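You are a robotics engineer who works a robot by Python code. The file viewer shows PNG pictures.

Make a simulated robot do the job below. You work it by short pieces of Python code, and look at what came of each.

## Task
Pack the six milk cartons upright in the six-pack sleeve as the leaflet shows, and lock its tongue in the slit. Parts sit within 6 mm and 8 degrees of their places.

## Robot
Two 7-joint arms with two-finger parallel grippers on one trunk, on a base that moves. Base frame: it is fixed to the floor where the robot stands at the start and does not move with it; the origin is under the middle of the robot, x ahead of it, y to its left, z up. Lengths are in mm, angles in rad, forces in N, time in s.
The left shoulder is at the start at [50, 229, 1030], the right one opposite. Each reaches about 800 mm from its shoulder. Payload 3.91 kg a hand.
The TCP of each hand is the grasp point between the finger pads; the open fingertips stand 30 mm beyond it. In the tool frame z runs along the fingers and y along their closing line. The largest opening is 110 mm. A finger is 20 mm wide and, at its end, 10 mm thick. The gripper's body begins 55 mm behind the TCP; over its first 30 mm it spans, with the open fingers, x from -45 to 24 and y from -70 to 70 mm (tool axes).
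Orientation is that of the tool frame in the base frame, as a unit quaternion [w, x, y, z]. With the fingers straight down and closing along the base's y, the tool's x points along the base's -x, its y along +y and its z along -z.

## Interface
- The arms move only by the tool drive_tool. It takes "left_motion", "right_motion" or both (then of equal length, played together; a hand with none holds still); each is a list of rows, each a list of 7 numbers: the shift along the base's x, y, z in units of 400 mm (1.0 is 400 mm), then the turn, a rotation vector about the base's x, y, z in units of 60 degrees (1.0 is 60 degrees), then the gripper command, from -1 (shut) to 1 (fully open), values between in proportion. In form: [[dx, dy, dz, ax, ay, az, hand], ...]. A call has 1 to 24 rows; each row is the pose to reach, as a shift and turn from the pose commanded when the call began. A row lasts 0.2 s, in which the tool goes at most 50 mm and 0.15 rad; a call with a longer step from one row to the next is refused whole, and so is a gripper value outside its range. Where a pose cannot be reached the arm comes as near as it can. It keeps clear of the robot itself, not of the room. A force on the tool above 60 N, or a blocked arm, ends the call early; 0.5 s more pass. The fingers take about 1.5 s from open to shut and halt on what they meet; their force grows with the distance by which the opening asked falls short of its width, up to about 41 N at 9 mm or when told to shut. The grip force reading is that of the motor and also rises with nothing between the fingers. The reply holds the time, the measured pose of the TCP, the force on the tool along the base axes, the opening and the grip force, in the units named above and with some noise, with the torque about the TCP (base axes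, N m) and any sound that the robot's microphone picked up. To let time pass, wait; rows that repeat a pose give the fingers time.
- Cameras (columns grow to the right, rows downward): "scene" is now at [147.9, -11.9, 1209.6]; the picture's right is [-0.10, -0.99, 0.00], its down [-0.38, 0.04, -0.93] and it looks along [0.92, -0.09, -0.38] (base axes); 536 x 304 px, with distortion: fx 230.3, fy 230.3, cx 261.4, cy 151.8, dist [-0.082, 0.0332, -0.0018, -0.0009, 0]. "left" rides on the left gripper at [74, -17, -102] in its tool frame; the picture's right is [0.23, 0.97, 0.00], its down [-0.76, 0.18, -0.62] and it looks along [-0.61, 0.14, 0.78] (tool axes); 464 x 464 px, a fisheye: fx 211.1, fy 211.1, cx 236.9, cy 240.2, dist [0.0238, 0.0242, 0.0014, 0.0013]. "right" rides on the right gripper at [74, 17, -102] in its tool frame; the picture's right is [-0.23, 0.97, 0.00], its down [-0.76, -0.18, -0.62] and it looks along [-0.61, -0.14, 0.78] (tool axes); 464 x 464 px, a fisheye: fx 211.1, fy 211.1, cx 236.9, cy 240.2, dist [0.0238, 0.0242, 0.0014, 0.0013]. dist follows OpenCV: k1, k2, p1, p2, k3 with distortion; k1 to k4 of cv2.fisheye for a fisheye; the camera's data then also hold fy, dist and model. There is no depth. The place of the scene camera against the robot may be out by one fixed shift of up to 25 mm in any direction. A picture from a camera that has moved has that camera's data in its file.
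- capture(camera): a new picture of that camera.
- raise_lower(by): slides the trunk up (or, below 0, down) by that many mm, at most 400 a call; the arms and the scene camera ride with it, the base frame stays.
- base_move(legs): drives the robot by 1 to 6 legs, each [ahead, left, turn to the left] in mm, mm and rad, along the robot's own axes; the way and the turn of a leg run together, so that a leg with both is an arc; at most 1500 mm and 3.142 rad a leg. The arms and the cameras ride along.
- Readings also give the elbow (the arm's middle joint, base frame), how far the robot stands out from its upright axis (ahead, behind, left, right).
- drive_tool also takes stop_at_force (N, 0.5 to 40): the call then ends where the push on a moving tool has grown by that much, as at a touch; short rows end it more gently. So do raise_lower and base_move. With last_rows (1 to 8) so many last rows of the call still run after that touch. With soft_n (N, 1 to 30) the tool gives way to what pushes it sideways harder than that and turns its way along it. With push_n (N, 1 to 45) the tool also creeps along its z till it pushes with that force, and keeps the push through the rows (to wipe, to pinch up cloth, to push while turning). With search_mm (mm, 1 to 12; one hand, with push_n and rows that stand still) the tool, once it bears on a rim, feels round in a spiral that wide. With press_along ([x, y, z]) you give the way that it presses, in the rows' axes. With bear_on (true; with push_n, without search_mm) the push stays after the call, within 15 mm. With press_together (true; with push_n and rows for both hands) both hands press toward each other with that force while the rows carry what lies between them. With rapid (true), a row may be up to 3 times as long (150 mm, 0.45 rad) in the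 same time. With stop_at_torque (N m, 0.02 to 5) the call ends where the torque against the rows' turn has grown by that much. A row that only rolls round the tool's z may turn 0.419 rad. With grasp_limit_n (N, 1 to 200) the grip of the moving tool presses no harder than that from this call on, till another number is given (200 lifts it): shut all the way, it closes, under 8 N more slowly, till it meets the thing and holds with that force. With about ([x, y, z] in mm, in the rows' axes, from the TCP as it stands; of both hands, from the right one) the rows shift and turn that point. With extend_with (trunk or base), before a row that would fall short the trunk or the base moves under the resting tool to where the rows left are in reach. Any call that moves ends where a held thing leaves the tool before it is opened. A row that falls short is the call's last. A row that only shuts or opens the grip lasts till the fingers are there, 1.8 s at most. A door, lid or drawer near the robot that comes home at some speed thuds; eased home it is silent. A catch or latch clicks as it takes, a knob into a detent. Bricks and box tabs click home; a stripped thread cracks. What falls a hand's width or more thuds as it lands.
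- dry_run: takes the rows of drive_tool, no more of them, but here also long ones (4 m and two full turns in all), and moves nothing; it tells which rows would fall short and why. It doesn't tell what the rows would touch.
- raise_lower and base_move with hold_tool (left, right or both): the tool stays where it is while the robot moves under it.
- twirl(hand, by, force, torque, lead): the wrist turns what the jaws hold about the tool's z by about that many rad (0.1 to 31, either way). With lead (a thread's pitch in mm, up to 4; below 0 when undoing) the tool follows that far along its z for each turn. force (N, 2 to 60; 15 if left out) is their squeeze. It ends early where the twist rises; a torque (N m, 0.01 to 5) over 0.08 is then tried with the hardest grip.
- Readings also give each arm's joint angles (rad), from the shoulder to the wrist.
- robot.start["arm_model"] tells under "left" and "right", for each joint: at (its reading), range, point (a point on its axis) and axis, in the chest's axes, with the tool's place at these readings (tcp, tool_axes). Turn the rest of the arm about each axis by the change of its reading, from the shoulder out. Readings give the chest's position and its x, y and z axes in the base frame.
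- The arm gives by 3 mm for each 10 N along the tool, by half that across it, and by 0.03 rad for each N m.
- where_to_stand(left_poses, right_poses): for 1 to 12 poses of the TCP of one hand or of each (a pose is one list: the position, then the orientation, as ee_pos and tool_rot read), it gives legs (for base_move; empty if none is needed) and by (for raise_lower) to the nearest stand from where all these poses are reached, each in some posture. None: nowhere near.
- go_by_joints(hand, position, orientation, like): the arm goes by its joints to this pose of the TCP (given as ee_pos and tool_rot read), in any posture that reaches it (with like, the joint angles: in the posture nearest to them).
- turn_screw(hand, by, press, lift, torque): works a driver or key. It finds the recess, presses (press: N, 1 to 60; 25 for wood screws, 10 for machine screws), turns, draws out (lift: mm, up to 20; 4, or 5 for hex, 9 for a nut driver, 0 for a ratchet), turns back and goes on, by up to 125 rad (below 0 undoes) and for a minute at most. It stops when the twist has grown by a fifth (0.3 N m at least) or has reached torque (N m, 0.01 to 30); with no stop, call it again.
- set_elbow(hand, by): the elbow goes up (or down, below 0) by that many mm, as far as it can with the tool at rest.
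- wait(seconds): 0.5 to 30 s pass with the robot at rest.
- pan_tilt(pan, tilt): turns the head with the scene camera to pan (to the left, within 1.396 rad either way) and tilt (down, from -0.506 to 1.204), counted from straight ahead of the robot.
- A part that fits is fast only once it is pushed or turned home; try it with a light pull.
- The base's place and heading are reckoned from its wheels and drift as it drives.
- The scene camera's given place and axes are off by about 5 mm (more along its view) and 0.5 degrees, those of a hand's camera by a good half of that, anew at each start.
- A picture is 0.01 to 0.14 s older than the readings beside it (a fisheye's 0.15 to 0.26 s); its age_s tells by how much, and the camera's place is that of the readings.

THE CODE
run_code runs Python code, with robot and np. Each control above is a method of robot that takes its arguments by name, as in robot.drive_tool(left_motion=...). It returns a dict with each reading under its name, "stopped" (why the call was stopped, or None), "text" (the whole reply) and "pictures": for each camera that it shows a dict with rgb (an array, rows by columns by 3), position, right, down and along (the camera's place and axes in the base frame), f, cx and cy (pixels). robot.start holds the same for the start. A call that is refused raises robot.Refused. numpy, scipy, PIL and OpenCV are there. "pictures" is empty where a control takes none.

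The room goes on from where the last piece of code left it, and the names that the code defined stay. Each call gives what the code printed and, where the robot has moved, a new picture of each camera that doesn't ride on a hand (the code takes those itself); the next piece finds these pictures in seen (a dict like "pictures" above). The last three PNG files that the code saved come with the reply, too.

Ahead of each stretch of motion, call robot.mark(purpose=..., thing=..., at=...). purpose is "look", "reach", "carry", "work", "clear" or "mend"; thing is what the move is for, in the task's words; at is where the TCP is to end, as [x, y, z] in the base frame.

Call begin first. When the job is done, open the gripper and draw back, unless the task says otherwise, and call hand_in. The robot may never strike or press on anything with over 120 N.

Request:
begin()

```text
The code runs in /workdir/runs/start0.
time_s: 0.0
left_ee_pos: [498.9, 253.8, 1169.9]
left_tool_rot: [0.0, -0.001, 1.0, 0.0]
left_contact_force: [0.4, 0.3, 0.4]
left_torque: [0.01, 0.01, 0.0]
left_width: 109.8
left_finger_force: 0.1
left_joint angles: [2.351, 0.504, -1.894, 0.976, -1.042, 2.011, -2.66]
left_elbow: [253.4, 363.9, 1224.8]
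right_ee_pos: [386.5, -154.0, 1230.1]
right_tool_rot: [0.0, 0.0, 1.0, 0.001]
right_contact_force: [-0.3, -0.8, 0.4]
right_torque: [-0.01, -0.01, 0.05]
right_width: 110.1
right_finger_force: 0.2
right_joint angles: [2.621, 0.431, -1.911, 1.236, -0.709, 2.011, -2.307]
right_elbow: [199.5, -339.2, 1277.2]
trunk travel left (down, up): [-250.0, 253.0]
robot x, y, heading: [-1.8, 1.1, -0.007]
stands out: [545.0, 295.0, 430.0, 414.0]
chest position: [-0.1, -0.8, 1030.2]
chest axes: [[1.0, 0.0, 0.0], [0.0, 1.0, 0.0], [0.0, 0.0, 1.0]]
head pan, tilt: [-0.099, 0.387]
at 0 s; pictures: scene
```

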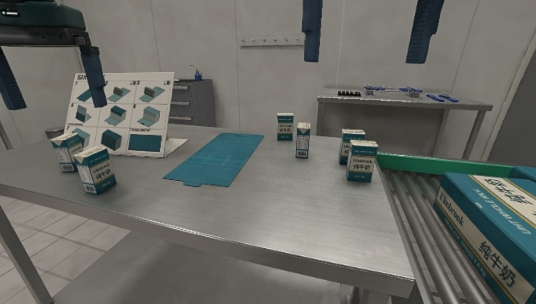

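```python
import cv2, json
from PIL import Image
print(robot.start.keys())
print({k:v for k,v in robot.start['pictures']['scene'].items() if k!='rgb'})
print(robot.start['arm_model'])
def save(p,name,s=2,crop=None):
    im=p['rgb'] if isinstance(p,dict) else p
    if crop: im=im[crop[1]:crop[3],crop[0]:crop[2]]
    im=cv2.resize(im,None,fx=s,fy=s,interpolation=cv2.INTER_CUBIC)
    Image.fromarray(im).save(name)
r=robot.capture(camera='left'); print(r.keys()); L0=r['pictures']['left']
R0=robot.capture(camera='right')['pictures']['right']
S0=robot.start['pictures']['scene']
print({k:v for k,v in L0.items() if k!='rgb'})
save(S0,'s.png',3); save(L0,'l.png',2); save(R0,'r.png',2)
```

```text
dict_keys(['stopped', 'text', 'time_s', 'left_ee_pos', 'left_tool_rot', 'left_contact_force', 'left_torque', 'left_width', 'left_finger_force', 'left_joint angles', 'left_elbow', 'right_ee_pos', 'right_tool_rot', 'right_contact_force', 'right_torque', 'right_width', 'right_finger_force', 'right_joint angles', 'right_elbow', 'trunk travel left (down, up)', 'robot x, y, heading', 'stands out', 'chest position', 'chest axes', 'head pan, tilt', 'pictures', 'arm_model'])
{'position': array([ 147.9,  -11.9, 1209.6]), 'right': array([-0.0998, -0.995 ,  0.    ]), 'down': array([-0.376 ,  0.0377, -0.9259]), 'along': array([ 0.9212, -0.0924, -0.3779]), 'f': 230.3, 'cx': 261.4, 'cy': 151.8, 'fy': 230.3, 'dist': array([-0.082 ,  0.0332, -0.0018, -0.0009,  0.    ]), 'model': 'radial', 'age_s': 0.111}
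{'left': {'at': [2.35078, 0.50388, -1.89316, 0.97599, -1.04214, 2.00992, -2.66058], 'range': [[-1.15192, 2.96706], [-0.40143, 2.56563], [-2.56563, 2.56563], [0.03491, 2.51327], [-2.86234, 2.86234], [-2.00713, 2.00713], [-3.00197, 3.00197]], 'point': [[50.0, 164.6, 0.0], [50.0, 229.0, 0.0], [107.9, 273.9, 57.3], [254.0, 362.1, 192.9], [335.2, 339.3, 242.8], [499.0, 254.1, 329.5], [499.0, 254.1, 274.5]], 'axis': [[0.0, -1.0, 0.0], [-0.7032, 0.0, 0.711], [-0.6226, -0.4828, -0.6159], [0.5583, 0.2774, -0.7819], [-0.803, 0.4175, -0.4253], [0.4616, 0.8871, -0.0007], [0.0003, 0.0007, 1.0]], 'slides': [False, False, False, False, False, False, False], 'tcp': [499.0, 254.0, 139.5], 'tool_axes': [[-1.0, -0.0012, 0.0003], [-0.0012, 1.0, -0.0007], [-0.0003, -0.0007, -1.0]]}, 'right': {'at': [2.62218, 0.43179, -1.91183, 1.23534, -0.70825, 2.00992, -2.30715], 'range': [[-1.15192, 2.96706], [-0.40143, 2.56563], [-2.56563, 2.56563], [0.03491, 2.51327], [-2.86234, 2.86234], [-2.00713, 2.00713], [-3.00197, 3.00197]], 'point': [[50.0, -164.6, 0.0], [50.0, -229.0, 0.0], [91.9, -267.9, 73.3], [199.5, -341.6, 247.9], [263.1, -290.8, 302.6], [387.0, -154.0, 389.5], [387.0, -153.9, 334.5]], 'axis': [[0.0, -1.0, 0.0], [0.8681, 0.0, -0.4964], [0.4508, -0.4185, 0.7884], [-0.7486, 0.3038, 0.5893], [0.6075, 0.6704, 0.4261], [-0.7414, 0.6711, 0.0011], [-0.0002, 0.0015, -1.0]], 'slides': [False, False, False, False, False, False, False], 'tcp': [387.0, -153.7, 199.5], 'tool_axes': [[-1.0, -0.0008, 0.0002], [-0.0008, 1.0, 0.0015], [-0.0002, 0.0015, -1.0]]}}
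dict_keys(['stopped', 'text', 'taken', 'pictures'])
{'position': array([ 425.2,  238.1, 1272.2]), 'right': array([-0.2291,  0.9734, -0.    ]), 'down': array([0.7619, 0.1793, 0.6224]), 'along': array([ 0.6058,  0.1426, -0.7827]), 'f': 211.1, 'cx': 236.9, 'cy': 240.2, 'fy': 211.1, 'dist': array([0.0238, 0.0242, 0.0014, 0.0013]), 'model': 'fisheye', 'age_s': 0.227}
at 0 s; pictures: s.png, l.png, r.png
```

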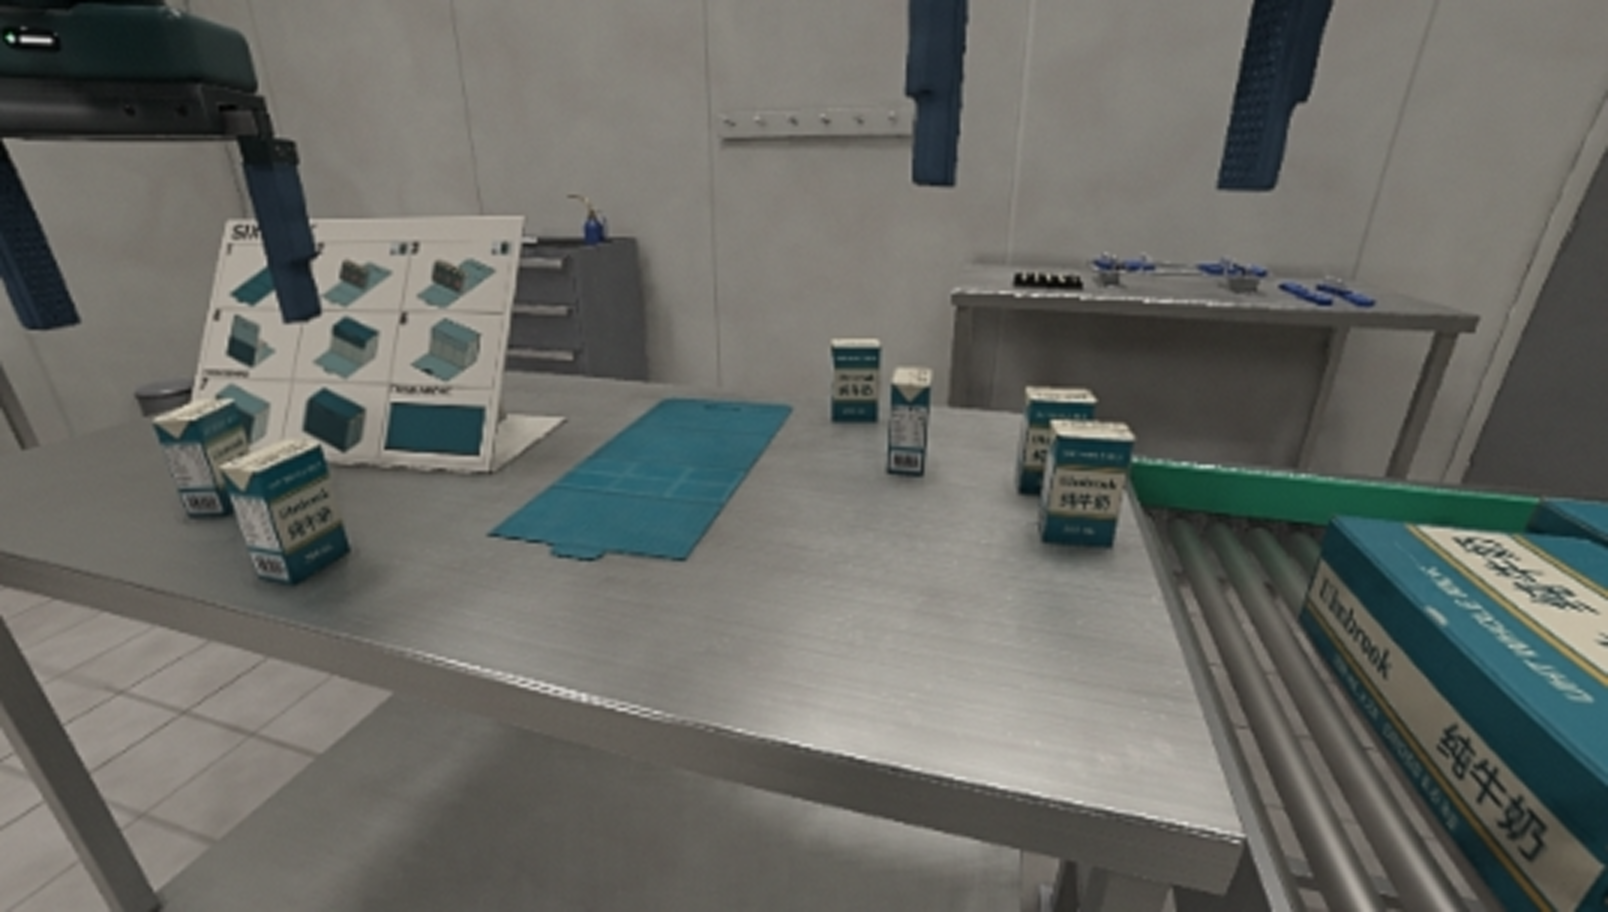

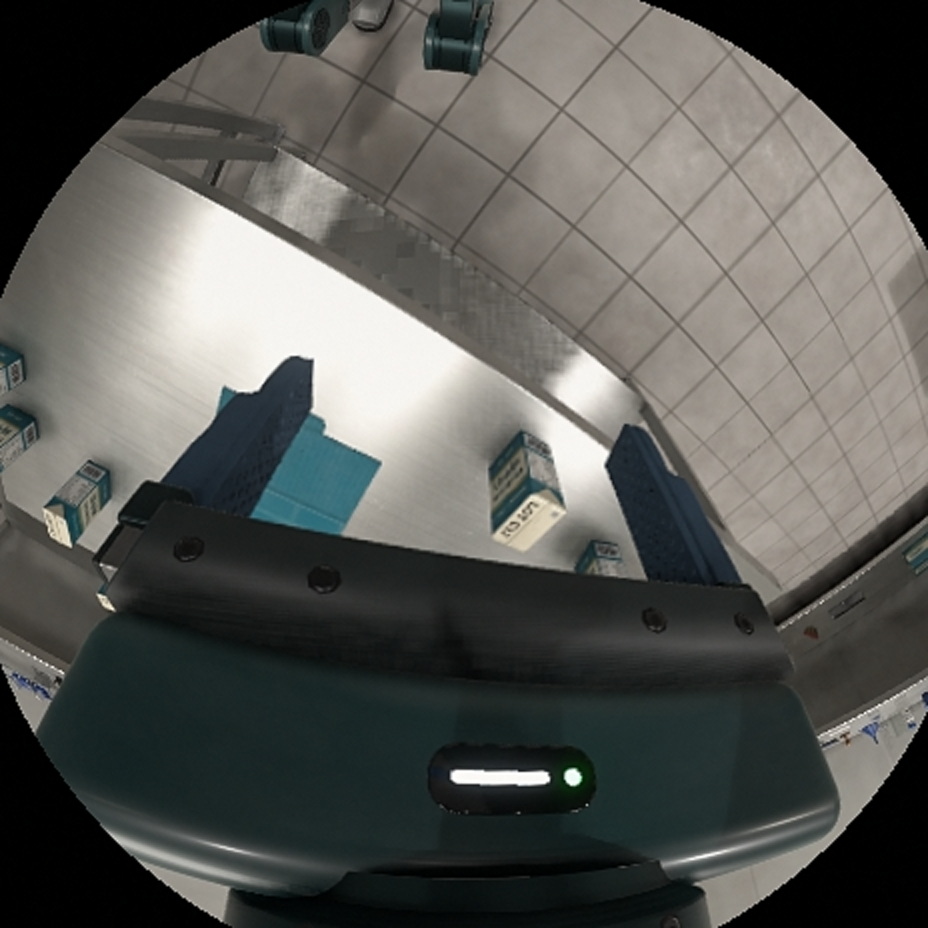

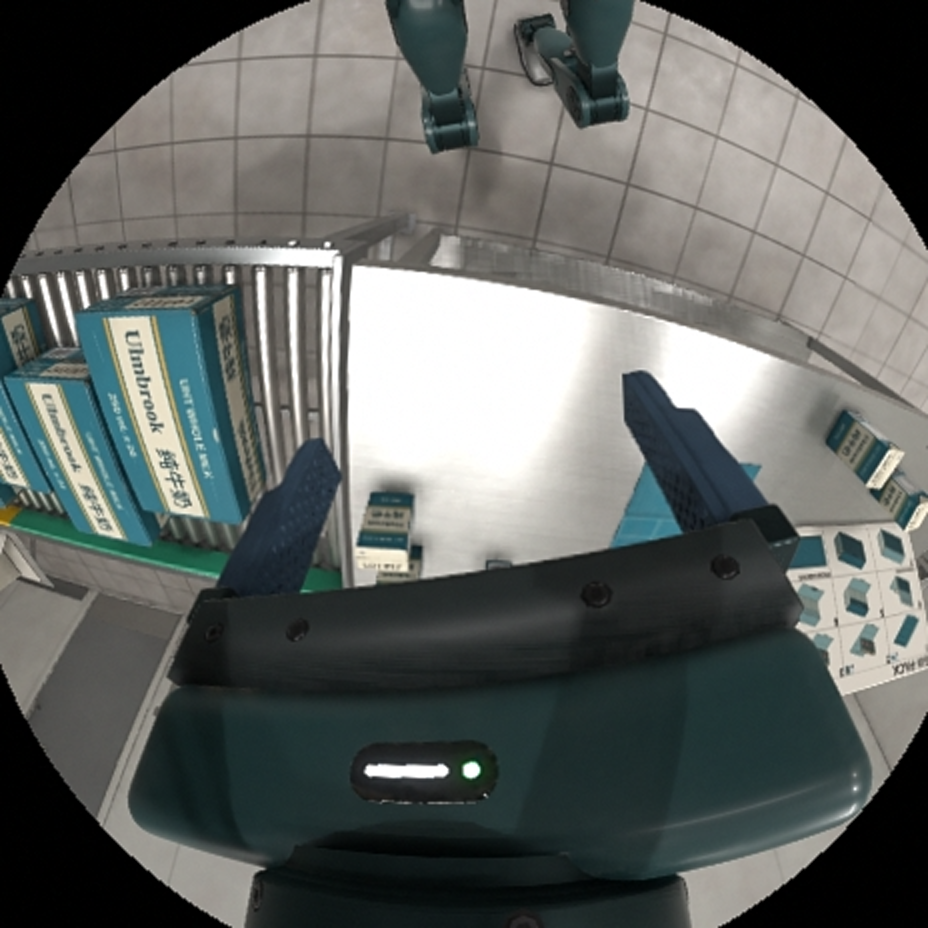

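```python
from scipy.spatial.transform import Rotation as Rot
def Km(p): return np.array([[p['f'],0,p['cx']],[0,p.get('fy',p['f']),p['cy']],[0,0,1.]])
def Rc(p): return np.array([p['right'],p['down'],p['along']]).T
def ray(p,uv):
    a=np.array(uv,float).reshape(-1,1,2)
    if p['model']=='fisheye':
        x=(a[0,0,0]-p['cx'])/p['f']; y=(a[0,0,1]-p['cy'])/p['fy']; td=np.hypot(x,y); t=td; k=p['dist']
        for i in range(30):
            f=t*(1+k[0]*t**2+k[1]*t**4+k[2]*t**6+k[3]*t**8)-td
            t-=f/(1+3*k[0]*t**2+5*k[1]*t**4+7*k[2]*t**6+9*k[3]*t**8)
        d=np.array([np.sin(t)*x/max(td,1e-9),np.sin(t)*y/max(td,1e-9),np.cos(t)])
    else:
        n=cv2.undistortPointsIter(a,Km(p),p['dist'],None,None,(3,50,1e-9))[0,0]; d=np.array([n[0],n[1],1])
    d=Rc(p)@d; return d/np.linalg.norm(d)
def proj(p,P):
    P=np.array(P,float); sh=P.shape[:-1]; c=(P.reshape(-1,3)-p['position'])@Rc(p); k=p['dist']
    if p['model']=='fisheye':
        r=np.hypot(c[:,0],c[:,1])+1e-9; t=np.arctan2(r,c[:,2]); td=t*(1+k[0]*t**2+k[1]*t**4+k[2]*t**6+k[3]*t**8)
        x=c[:,0]/r*td; y=c[:,1]/r*td
    else:
        z=np.maximum(c[:,2],1e-3); a=c[:,0]/z; b=c[:,1]/z; r2=a*a+b*b; g=1+k[0]*r2+k[1]*r2**2+k[4]*r2**3
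        x=a*g+2*k[2]*a*b+k[3]*(r2+2*a*a); y=b*g+k[2]*(r2+2*b*b)+2*k[3]*a*b
    return np.stack([x*p['f']+p['cx'],y*p['fy']+p['cy']],-1).reshape(sh+(2,))
def onz(p,uv,z):
    d=ray(p,uv); return p['position']+d*(z-p['position'][2])/d[2]
def tri(*obs):
    A=np.zeros((3,3));b=np.zeros(3)
    for p,uv in obs:
        d=ray(p,uv);M=np.eye(3)-np.outer(d,d);A+=M;b+=M@p['position']
    X=np.linalg.solve(A,b)
    return X.round(1),[np.round(proj(p,X)-uv,1) for p,uv in obs]
def u(x,y,s,c=(0,0)): return np.array([(x+.5)/s-.5+c[0],(y+.5)/s-.5+c[1]])
np.set_printoptions(suppress=True,precision=3,linewidth=160)
print('blank near-left',tri((S0,u(487,535,3)),(L0,u(381,461,2)),(R0,u(762,465,2))))
print('blank near-right',tri((S0,u(687,560,3)),(L0,u(224,387,2)),(R0,u(646,462,2))))
print('table corner',tri((S0,u(1243,838,3)),(R0,u(352,263,2))))
save(S0,'s.png',8,(50,60,200,170)); save(R0,'r.png',8,(380,250,464,360))
```

```text
blank near-left (array([703.3, 198.4, 913.4]), [array([-0. ,  1.2]), array([-1.2,  1.3]), array([ 0.8, -0.2])])
blank near-right (array([654.2,  16.8, 908.8]), [array([1.3, 0.9]), array([-1.5,  3.7]), array([ 1.4, -2.7])])
table corner (array([ 350.4, -262.7,  913.2]), [array([3.3, 1. ]), array([2. , 0.7])])
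at 0 s; pictures: s.png, r.png
```

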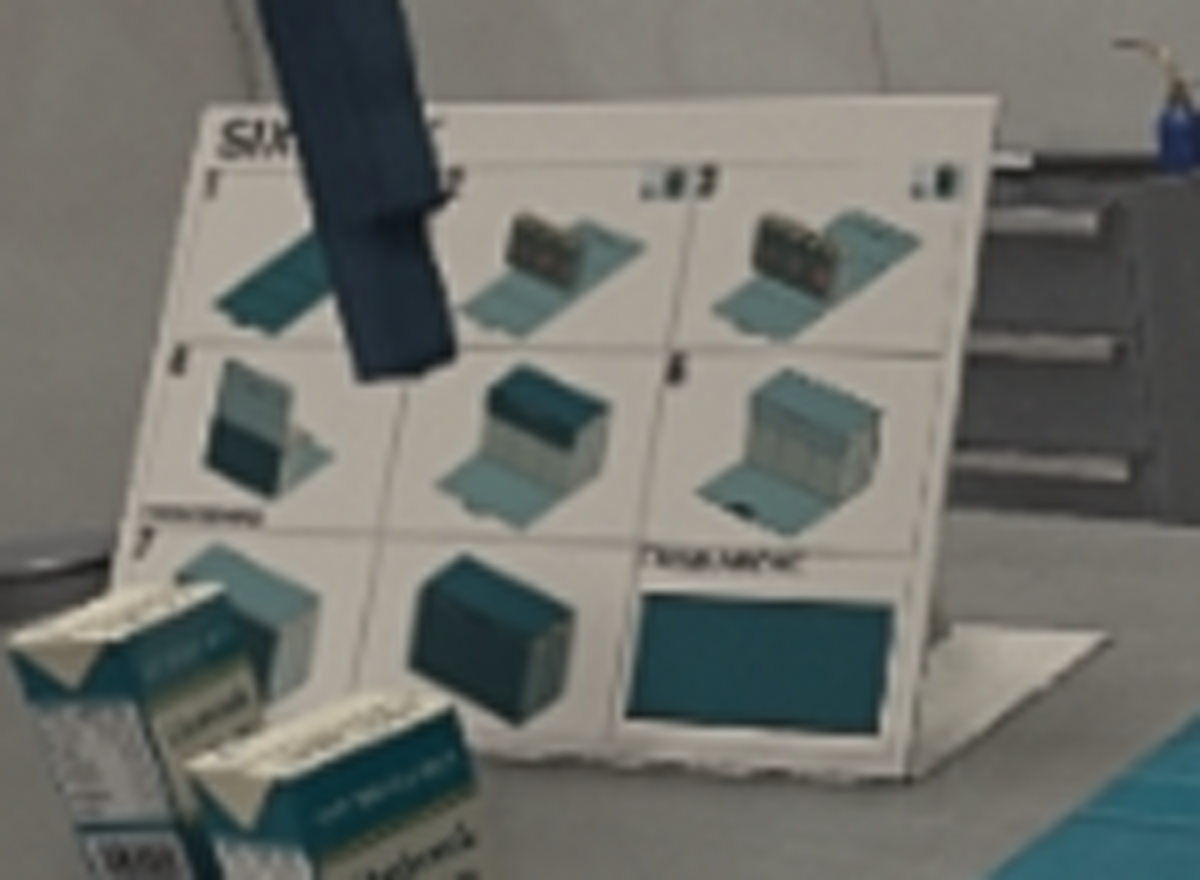

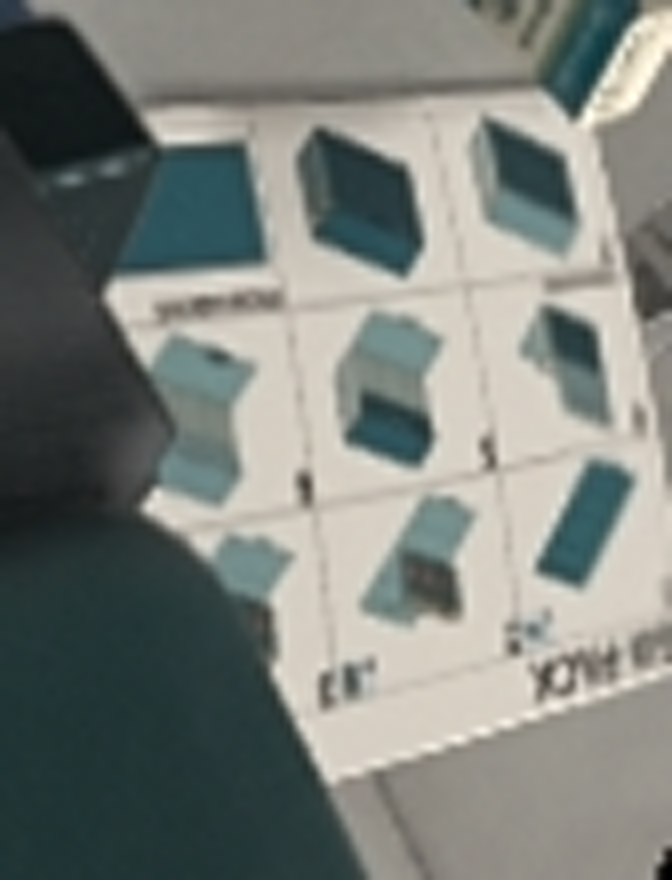

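```python
def ortho(p,O,ex,ey,xr,yr,s=1,grid=50,name=None,zoff=0):
    # picture: up = +ex, left = +ey
    xs=np.arange(xr[1],xr[0],-1/s); ys=np.arange(yr[1],yr[0],-1/s)
    X,Y=np.meshgrid(xs,ys,indexing='ij')
    P=np.array(O,float)+X[...,None]*np.array(ex,float)+Y[...,None]*np.array(ey,float)
    uv=proj(p,P).astype(np.float32)
    im=cv2.remap(p['rgb'],uv[...,0],uv[...,1],cv2.INTER_CUBIC)
    if grid:
        for x in range(int(np.ceil(xr[0]/grid))*grid,int(xr[1])+1,grid):
            r=int(round((xr[1]-x)*s)); cv2.line(im,(0,r),(12,r),(255,255,0),1); cv2.putText(im,str(x),(14,r+4),0,.4,(255,255,0),1)
            for y in range(int(np.ceil(yr[0]/grid))*grid,int(yr[1])+1,grid):
                cv2.circle(im,(int(round((yr[1]-y)*s)),r),1,(255,0,0),-1)
        for y in range(int(np.ceil(yr[0]/grid))*grid,int(yr[1])+1,grid):
            c=int(round((yr[1]-y)*s)); cv2.line(im,(c,0),(c,12),(255,255,0),1); cv2.putText(im,str(y),(c-12,24),0,.4,(255,255,0),1)
    if name: Image.fromarray(im).save(name)
    return im
ortho(S0,[0,0,910],[1,0,0],[0,1,0],(250,1400),(-550,850),1,100,'o.png')
for n,q in dict(nl=(487,535),nr=(687,560),fl=(668,399),fr=(793,406),tc=(1243,838),te=(0,553),tfar=(1120,420),leafR=(492,472),leafB=(566,417)).items(): print(n,onz(S0,u(*q,3),910))
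```

```text
nl [716.817 202.863 910.   ]
nr [656.841  20.064 910.   ]
fl [1113.292   61.396  910.   ]
fr [1062.576 -114.605  910.   ]
tc [ 354.707 -261.602  910.   ]
te [718.801 625.877 910.   ]
tfar [ 961.097 -546.277  910.   ]
leafR [864.548 240.352 910.   ]
leafB [1046.694  194.128  910.   ]
at 0 s; pictures: o.png
```

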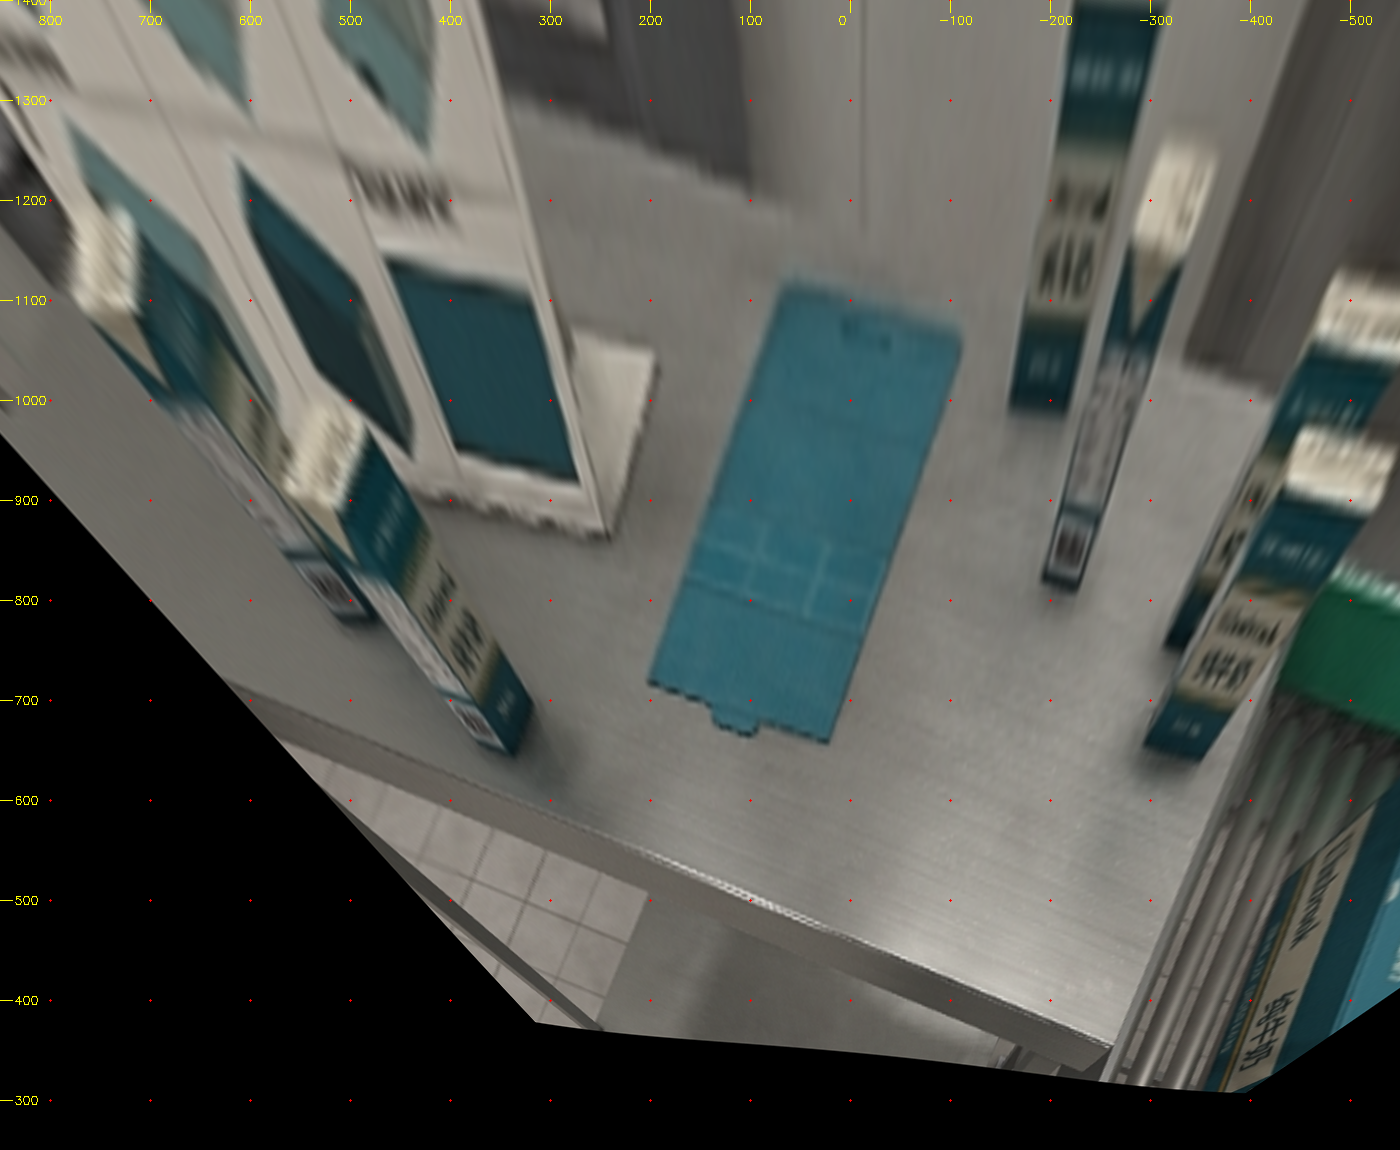

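```python
print('kneeR',tri((L0,u(296,50,2)),(R0,u(450,148,2))))
print('kneeL',tri((L0,u(452,70,2)),(R0,u(602,123,2))))
def q_of(R): 
    x,y,z,w=R.as_quat(); return [w,x,y,z]
def R_of(q): return Rot.from_quat([q[1],q[2],q[3],q[0]])
DOWN=Rot.from_matrix(np.diag([-1.,1,-1]))
def ori(yaw,pitch=0,roll=0):
    # pitch>0: fingers lean forward (toward heading yaw); roll about tool z
    return Rot.from_euler('z',yaw)*Rot.from_euler('y',-pitch)*DOWN*Rot.from_euler('z',roll)
def pose(p,R): return [float(v) for v in list(p)+q_of(R)]
h=-0.33
for name,lp,rp in [('a',[pose([840,110,1000],ori(h)),pose([700,360,1000],ori(h))],[pose([800,0,1000],ori(h)),pose([1000,-190,1000],ori(h)),pose([670,-335,1000],ori(h))]),
                   ('b',[pose([840,110,1000],ori(h))],[pose([1070,-50,940],ori(h))]),
                   ('c',[pose([840,110,1000],ori(h)),pose([700,360,1000],ori(h))],[pose([800,0,1000],ori(h)),pose([1000,-190,1000],ori(h,0.6))])]:
    r=robot.where_to_stand(left_poses=lp,right_poses=rp); print(name,r['text'])
save(S0,'s.png',7,(150,120,280,195))
```

```text
kneeR (array([ 203.4, -159.1,  377.3]), [array([-0.8,  1.8]), array([ 0.2, -1.8])])
kneeL (array([211.9, 145.1, 408.3]), [array([-0.7,  1.1]), array([ 0.3, -1.2])])
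a legs: None
by: None
b legs: None
by: None
c legs: None
by: None
at 0 s; pictures: scene, s.png
```

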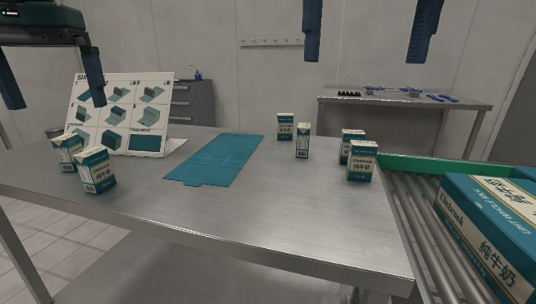

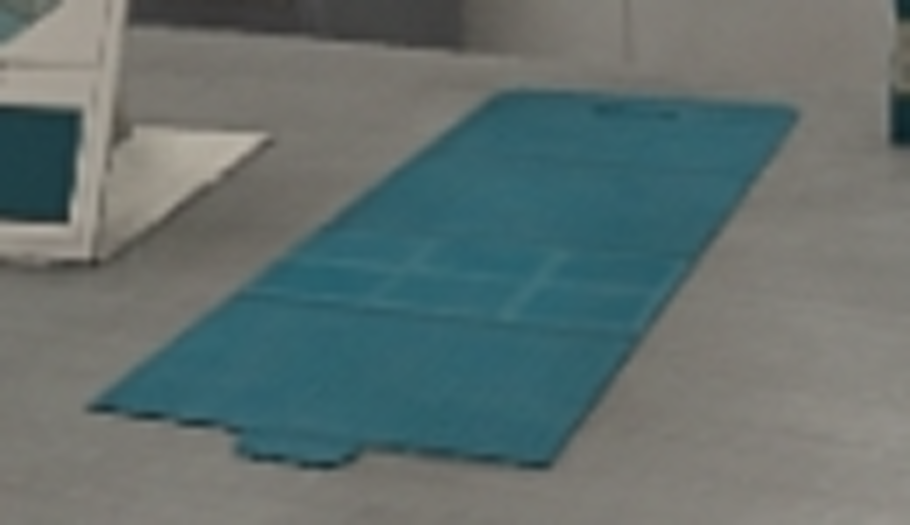

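```python
def wts(lp=None,rp=None):
    kw={}
    if lp: kw['left_poses']=lp
    if rp: kw['right_poses']=rp
    r=robot.where_to_stand(**kw); return r['text'].replace('\n',' ')
for P in [(750,60),(800,40),(850,20),(900,0),(950,-20),(1000,-40),(1080,-60)]:
    for pit in (0,0.5,1.0):
        print(P,pit,wts(rp=[pose([*P,980],ori(h,pit))]))
```

```text
(750, 60) 0 legs: [[225.0, 225.0, 0.0]] by: 100.0
(750, 60) 0.5 legs: [[150.0, 225.0, 0.0]] by: 0.0
(750, 60) 1.0 legs: [[150.0, 75.0, 0.0]] by: 0.0
(800, 40) 0 legs: [[225.0, 225.0, 0.0], [0.0, 0.0, 0.262]] by: 0.0
(800, 40) 0.5 legs: [[150.0, 150.0, 0.0], [0.0, 0.0, 0.262]] by: 0.0
(800, 40) 1.0 legs: [[150.0, 150.0, 0.0]] by: 0.0
(850, 20) 0 legs: [[225.0, 225.0, 0.0], [0.0, 0.0, 0.524]] by: 0.0
(850, 20) 0.5 legs: [[225.0, 225.0, 0.0]] by: 100.0
(850, 20) 1.0 legs: [[150.0, 75.0, 0.0], [0.0, 0.0, 0.262]] by: 0.0
(900, 0) 0 legs: [[300.0, 375.0, 0.0], [0.0, 0.0, 0.524]] by: 100.0
(900, 0) 0.5 legs: [[225.0, 225.0, 0.0], [0.0, 0.0, 0.262]] by: 100.0
(900, 0) 1.0 legs: [[225.0, 225.0, 0.0]] by: 0.0
(950, -20) 0 legs: [[225.0, 225.0, 0.0], [0.0, 0.0, 1.047]] by: 100.0
(950, -20) 0.5 legs: [[225.0, 225.0, 0.0], [0.0, 0.0, 0.524]] by: 100.0
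(950, -20) 1.0 legs: [[225.0, 225.0, 0.0], [0.0, 0.0, 0.262]] by: 0.0
(1000, -40) 0 legs: None by: None
(1000, -40) 0.5 legs: [[225.0, 225.0, 0.0], [0.0, 0.0, 1.047]] by: 100.0
(1000, -40) 1.0 legs: [[225.0, 225.0, 0.0], [0.0, 0.0, 0.524]] by: 0.0
(1080, -60) 0 legs: None by: None
(1080, -60) 0.5 legs: [[225.0, 225.0, 0.0], [0.0, 0.0, 1.047]] by: 100.0
(1080, -60) 1.0 legs: [[225.0, 225.0, 0.0], [0.0, 0.0, 1.047]] by: 0.0
at 0 s; pictures: scene
```

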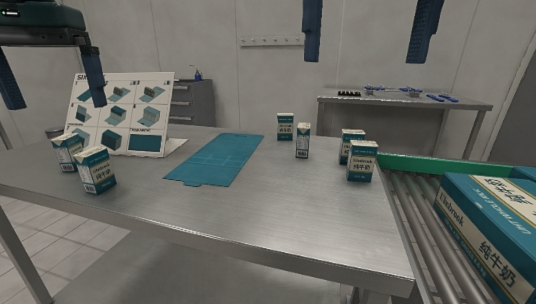

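```python
nT=np.array([np.cos(-.389),np.sin(-.389)]); tT=np.array([-nT[1],nT[0]])
import re,time
t0=time.time()
for lat in (-100,0,100,200,300,400,500):
    for dep in (400,470):
        P=nT*(427+dep)+tT*lat
        r=robot.where_to_stand(right_poses=[pose([*P,980],ori(h,0.2))])
        lg=r.get('legs')
        if lg: 
            s=np.array(lg[0][:2]); print(lat,dep,lg,r.get('by'),'dist',round(427-s@nT), 'lat',round(s@tT))
        else: print(lat,dep,r['text'])
print(time.time()-t0)
print('shelf corner',tri((S0,u(390,700,3)),(R0,u(445,237,2))))
save(R0,'r.png',4,(120,0,400,180)); save(L0,'l.png',4,(40,0,340,230))
```

```text
-100 400 [[150.0, 0.0, 0.0], [0.0, 0.0, 0.262]] 0.0 dist 288 lat 57
-100 470 [[150.0, 0.0, 0.0], [0.0, 0.0, 0.524]] 100.0 dist 288 lat 57
0 400 [[150.0, 0.0, 0.0], [0.0, 0.0, 0.262]] 100.0 dist 288 lat 57
0 470 [[150.0, 0.0, 0.0], [0.0, 0.0, 0.524]] 100.0 dist 288 lat 57
100 400 [[150.0, 0.0, 0.0], [0.0, 0.0, 0.524]] 0.0 dist 288 lat 57
100 470 [[150.0, 0.0, 0.0], [0.0, 0.0, 1.047]] 100.0 dist 288 lat 57
200 400 [[225.0, 225.0, 0.0], [0.0, 0.0, 0.262]] 100.0 dist 304 lat 294
200 470 [[150.0, 0.0, 0.0], [0.0, 0.0, 1.047]] 100.0 dist 288 lat 57
300 400 [[225.0, 225.0, 0.0], [0.0, 0.0, 0.524]] 0.0 dist 304 lat 294
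300 470 [[225.0, 225.0, 0.0], [0.0, 0.0, 1.047]] 100.0 dist 304 lat 294
400 400 [[300.0, 375.0, 0.0], [0.0, 0.0, 0.262]] 100.0 dist 292 lat 461
400 470 [[300.0, 375.0, 0.0], [0.0, 0.0, 0.524]] 100.0 dist 292 lat 461
500 400 [[300.0, 375.0, 0.0], [0.0, 0.0, 0.524]] 0.0 dist 292 lat 461
500 470 [[300.0, 375.0, 0.0], [0.0, 0.0, 1.047]] 100.0 dist 292 lat 461
6.928755044937134
shelf corner (array([ 263.8,  -63.9, 1175.9]), [array([ 205.4, -107.6]), array([ 106.4, -107.6])])
at 0 s; pictures: scene, r.png, l.png
```

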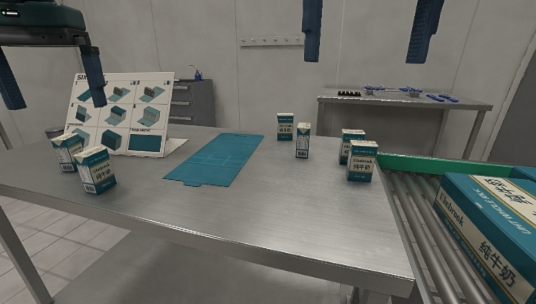

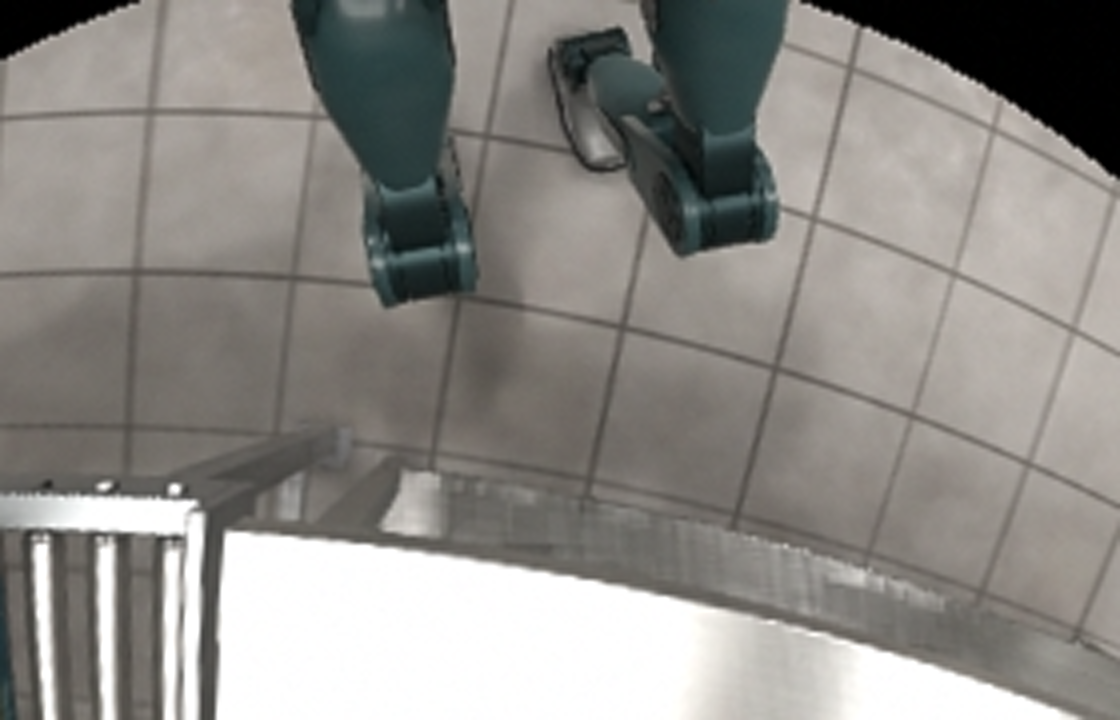

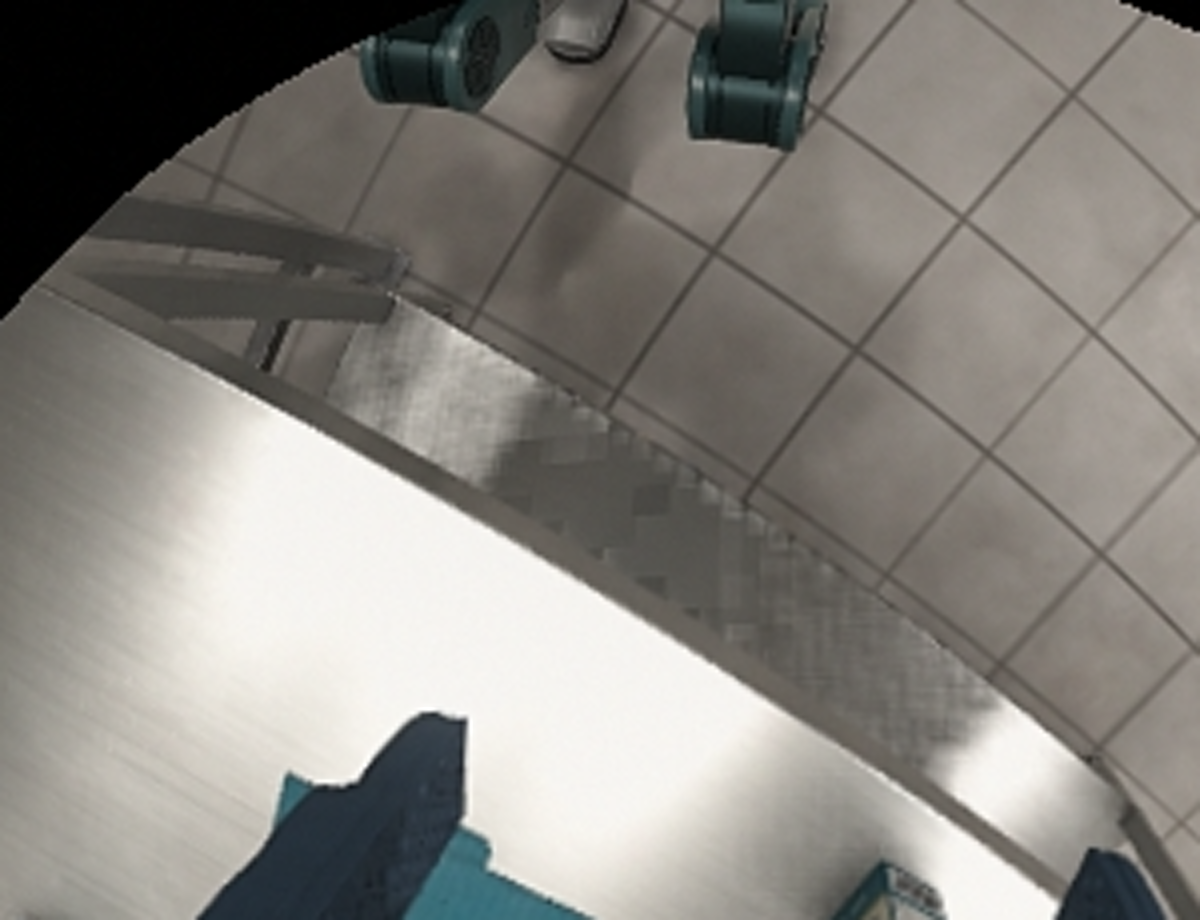

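```python
from scipy.optimize import least_squares
AM=robot.start['arm_model']
def rodr(a,t):
    K=np.array([[0,-a[2],a[1]],[a[2],0,-a[0]],[-a[1],a[0],0]]); return np.eye(3)+np.sin(t)*K+(1-np.cos(t))*K@K
MD={s:dict(at=np.array(m['at']),rng=np.array(m['range']),pt=np.array(m['point']),ax=np.array([np.array(a)/np.linalg.norm(a) for a in m['axis']]),tcp=np.array(m['tcp']),R=Rot.from_matrix(np.array(m['tool_axes']).T).as_matrix()) for s,m in AM.items()}
def fk(s,q,full=False):
    m=MD[s]; R=np.eye(3); t=np.zeros(3); pts=[];axs=[]
    for i in range(7):
        pts.append(R@m['pt'][i]+t); axs.append(R@m['ax'][i])
        Ri=rodr(m['ax'][i],q[i]-m['at'][i]); t=t+R@(m['pt'][i]-Ri@m['pt'][i]); R=R@Ri
    p=R@m['tcp']+t; Rt=R@m['R']
    return (p,Rt,np.array(pts),np.array(axs)) if full else (p,Rt)
def ik1(s,p,R,q0,it=80,mar=0.03):
    m=MD[s]; q=np.array(q0,float); lo=m['rng'][:,0]+mar; hi=m['rng'][:,1]-mar; q=np.clip(q,lo,hi)
    for k in range(it):
        pp,RR,pts,axs=fk(s,q,True)
        e=np.r_[(p-pp)/300,cv2.Rodrigues(R@RR.T)[0].ravel()]
        if np.linalg.norm(e)<1e-3: break
        J=np.r_[np.cross(axs,pp-pts).T/300,axs.T]; w=np.ones(7)
        for _ in range(3):
            Jw=J*w; dq=w*(Jw.T@np.linalg.solve(Jw@Jw.T+0.003*np.eye(6),e))
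            bad=((q<=lo+1e-6)&(dq<0))|((q>=hi-1e-6)&(dq>0))
            if not bad.any(): break
            w[bad]=0
        dq*=min(1,0.4/max(np.abs(dq).max(),1e-9)); q=np.clip(q+dq,lo,hi)
    return q,np.linalg.norm(e)
rs=np.random.RandomState(0)
def ik(s,p,R,q0=None,n=6):
    R=R.as_matrix() if isinstance(R,Rot) else R; best=(None,9)
    for k in range(n):
        qi=(MD[s]['at'] if q0 is None else q0) if k==0 else rs.uniform(MD[s]['rng'][:,0],MD[s]['rng'][:,1])
        q,e=ik1(s,np.array(p,float),R,qi)
        if e<best[1]: best=(q,e)
        if e<2e-3: break
    return best
print(fk('right',np.zeros(7),True)[2], fk('right',np.zeros(7))[0])
for H in (1030,1130,1200,1280):
  for pit in (0,0.5,1.0,1.3):
    s=''
    for x in range(250,900,50):
        q,e=ik('right',[x,0,985-H],ori(0,pit),n=4); s+=(' %d'%x if e<3e-3 else ' ...')
    print(H,pit,s)
```

```text
[[  50.    -164.6      0.   ]
 [  50.    -229.       0.   ]
 [  50.01  -228.996  -92.961]
 [  70.029 -228.952 -309.972]
 [  49.975 -229.012 -405.969]
 [  49.991 -229.063 -609.972]
 [  49.971 -229.072 -664.972]] [  50.    -229.088 -799.972]
1030 0  250 300 350 400 450 500 550 ... ... ... ... ... ...
1030 0.5  250 300 350 400 450 500 550 600 650 ... ... ... ...
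1030 1.0  250 300 350 400 450 500 550 600 650 700 750 ... ...
1030 1.3  ... 300 350 400 450 500 550 600 650 700 750 800 ...
1130 0  250 300 350 400 450 500 550 600 ... ... ... ... ...
1130 0.5  250 300 350 400 450 500 550 600 650 700 ... ... ...
1130 1.0  250 300 350 400 450 500 550 600 650 700 750 ... ...
1130 1.3  ... 300 350 400 450 500 550 600 650 700 750 ... ...
1200 0  250 300 350 400 450 500 550 600 ... ... ... ... ...
1200 0.5  250 300 350 400 450 500 550 600 650 700 ... ... ...
1200 1.0  250 300 350 400 450 500 550 600 650 700 750 ... ...
1200 1.3  250 300 350 400 450 500 550 600 650 700 750 ... ...
1280 0  250 300 350 400 450 500 550 600 ... ... ... ... ...
1280 0.5  250 300 350 400 450 500 550 600 650 ... ... ... ...
1280 1.0  ... 300 350 400 450 500 550 600 650 700 ... ... ...
1280 1.3  250 300 350 400 450 500 550 ... 650 700 ... ... ...
at 0 s; pictures: none, as the robot has not moved
```

```python
robot.mark(purpose='reach',thing='six-pack sleeve',at=[499,254,1320])
r=robot.raise_lower(by=150); print(r['text']); ST=r
for lat in (0,100,200,300,400):
    for dep in (470,):
        P=nT*(427+dep)+tT*lat
        r=robot.where_to_stand(right_poses=[pose([*P,980],ori(h,0.2))])
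        lg=r.get('legs')
        if lg: 
            s=np.array(lg[0][:2]); print(lat,dep,lg,r.get('by'),'dist',round(427-s@nT), 'lat',round(s@tT))
        else: print(lat,dep,r['text'])
def cap(c): return robot.capture(camera=c)['pictures'][c]
L1=cap('left');R1=cap('right');S1=cap('scene')
save(S1,'s.png',3); save(L1,'l.png',2); save(R1,'r.png',2)
```

```text
time_s: 2.4
left_ee_pos: [498.7, 253.5, 1317.9]
left_tool_rot: [0.0, -0.001, 1.0, 0.0]
left_contact_force: [0.9, 0.2, 0.9]
left_torque: [0.02, -0.01, 0.01]
left_width: 109.8
left_finger_force: 0.0
left_joint angles: [2.351, 0.503, -1.89, 0.974, -1.044, 2.012, -2.66]
left_elbow: [255.6, 363.7, 1372.2]
right_ee_pos: [387.4, -153.5, 1378.9]
right_tool_rot: [-0.001, 0.0, 1.0, 0.001]
right_contact_force: [0.5, 0.9, 0.2]
right_torque: [-0.02, 0.0, 0.01]
right_width: 110.1
right_finger_force: 0.1
right_joint angles: [2.621, 0.429, -1.911, 1.23, -0.709, 2.012, -2.307]
right_elbow: [201.8, -341.8, 1428.8]
trunk travel left (down, up): [-400.0, 103.0]
robot x, y, heading: [-1.8, 1.1, -0.007]
stands out: [546.0, 295.0, 430.0, 413.0]
chest position: [0.4, 0.6, 1179.4]
chest axes: [[1.0, 0.0, -0.0002], [0.0, 1.0, 0.0], [0.0002, 0.0, 1.0]]
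head pan, tilt: [-0.099, 0.387]
0 470 [[150.0, 0.0, 0.0], [0.0, 0.0, 0.524]] 0.0 dist 288 lat 57
100 470 [[150.0, 0.0, 0.0], [0.0, 0.0, 1.047]] 0.0 dist 288 lat 57
200 470 [[150.0, 0.0, 0.0], [0.0, 0.0, 1.047]] 0.0 dist 288 lat 57
300 470 [[225.0, 225.0, 0.0], [0.0, 0.0, 1.047]] 0.0 dist 304 lat 294
400 470 [[300.0, 375.0, 0.0], [0.0, 0.0, 0.524]] 0.0 dist 292 lat 461
at 2 s; pictures: scene, s.png, l.png, r.png
```

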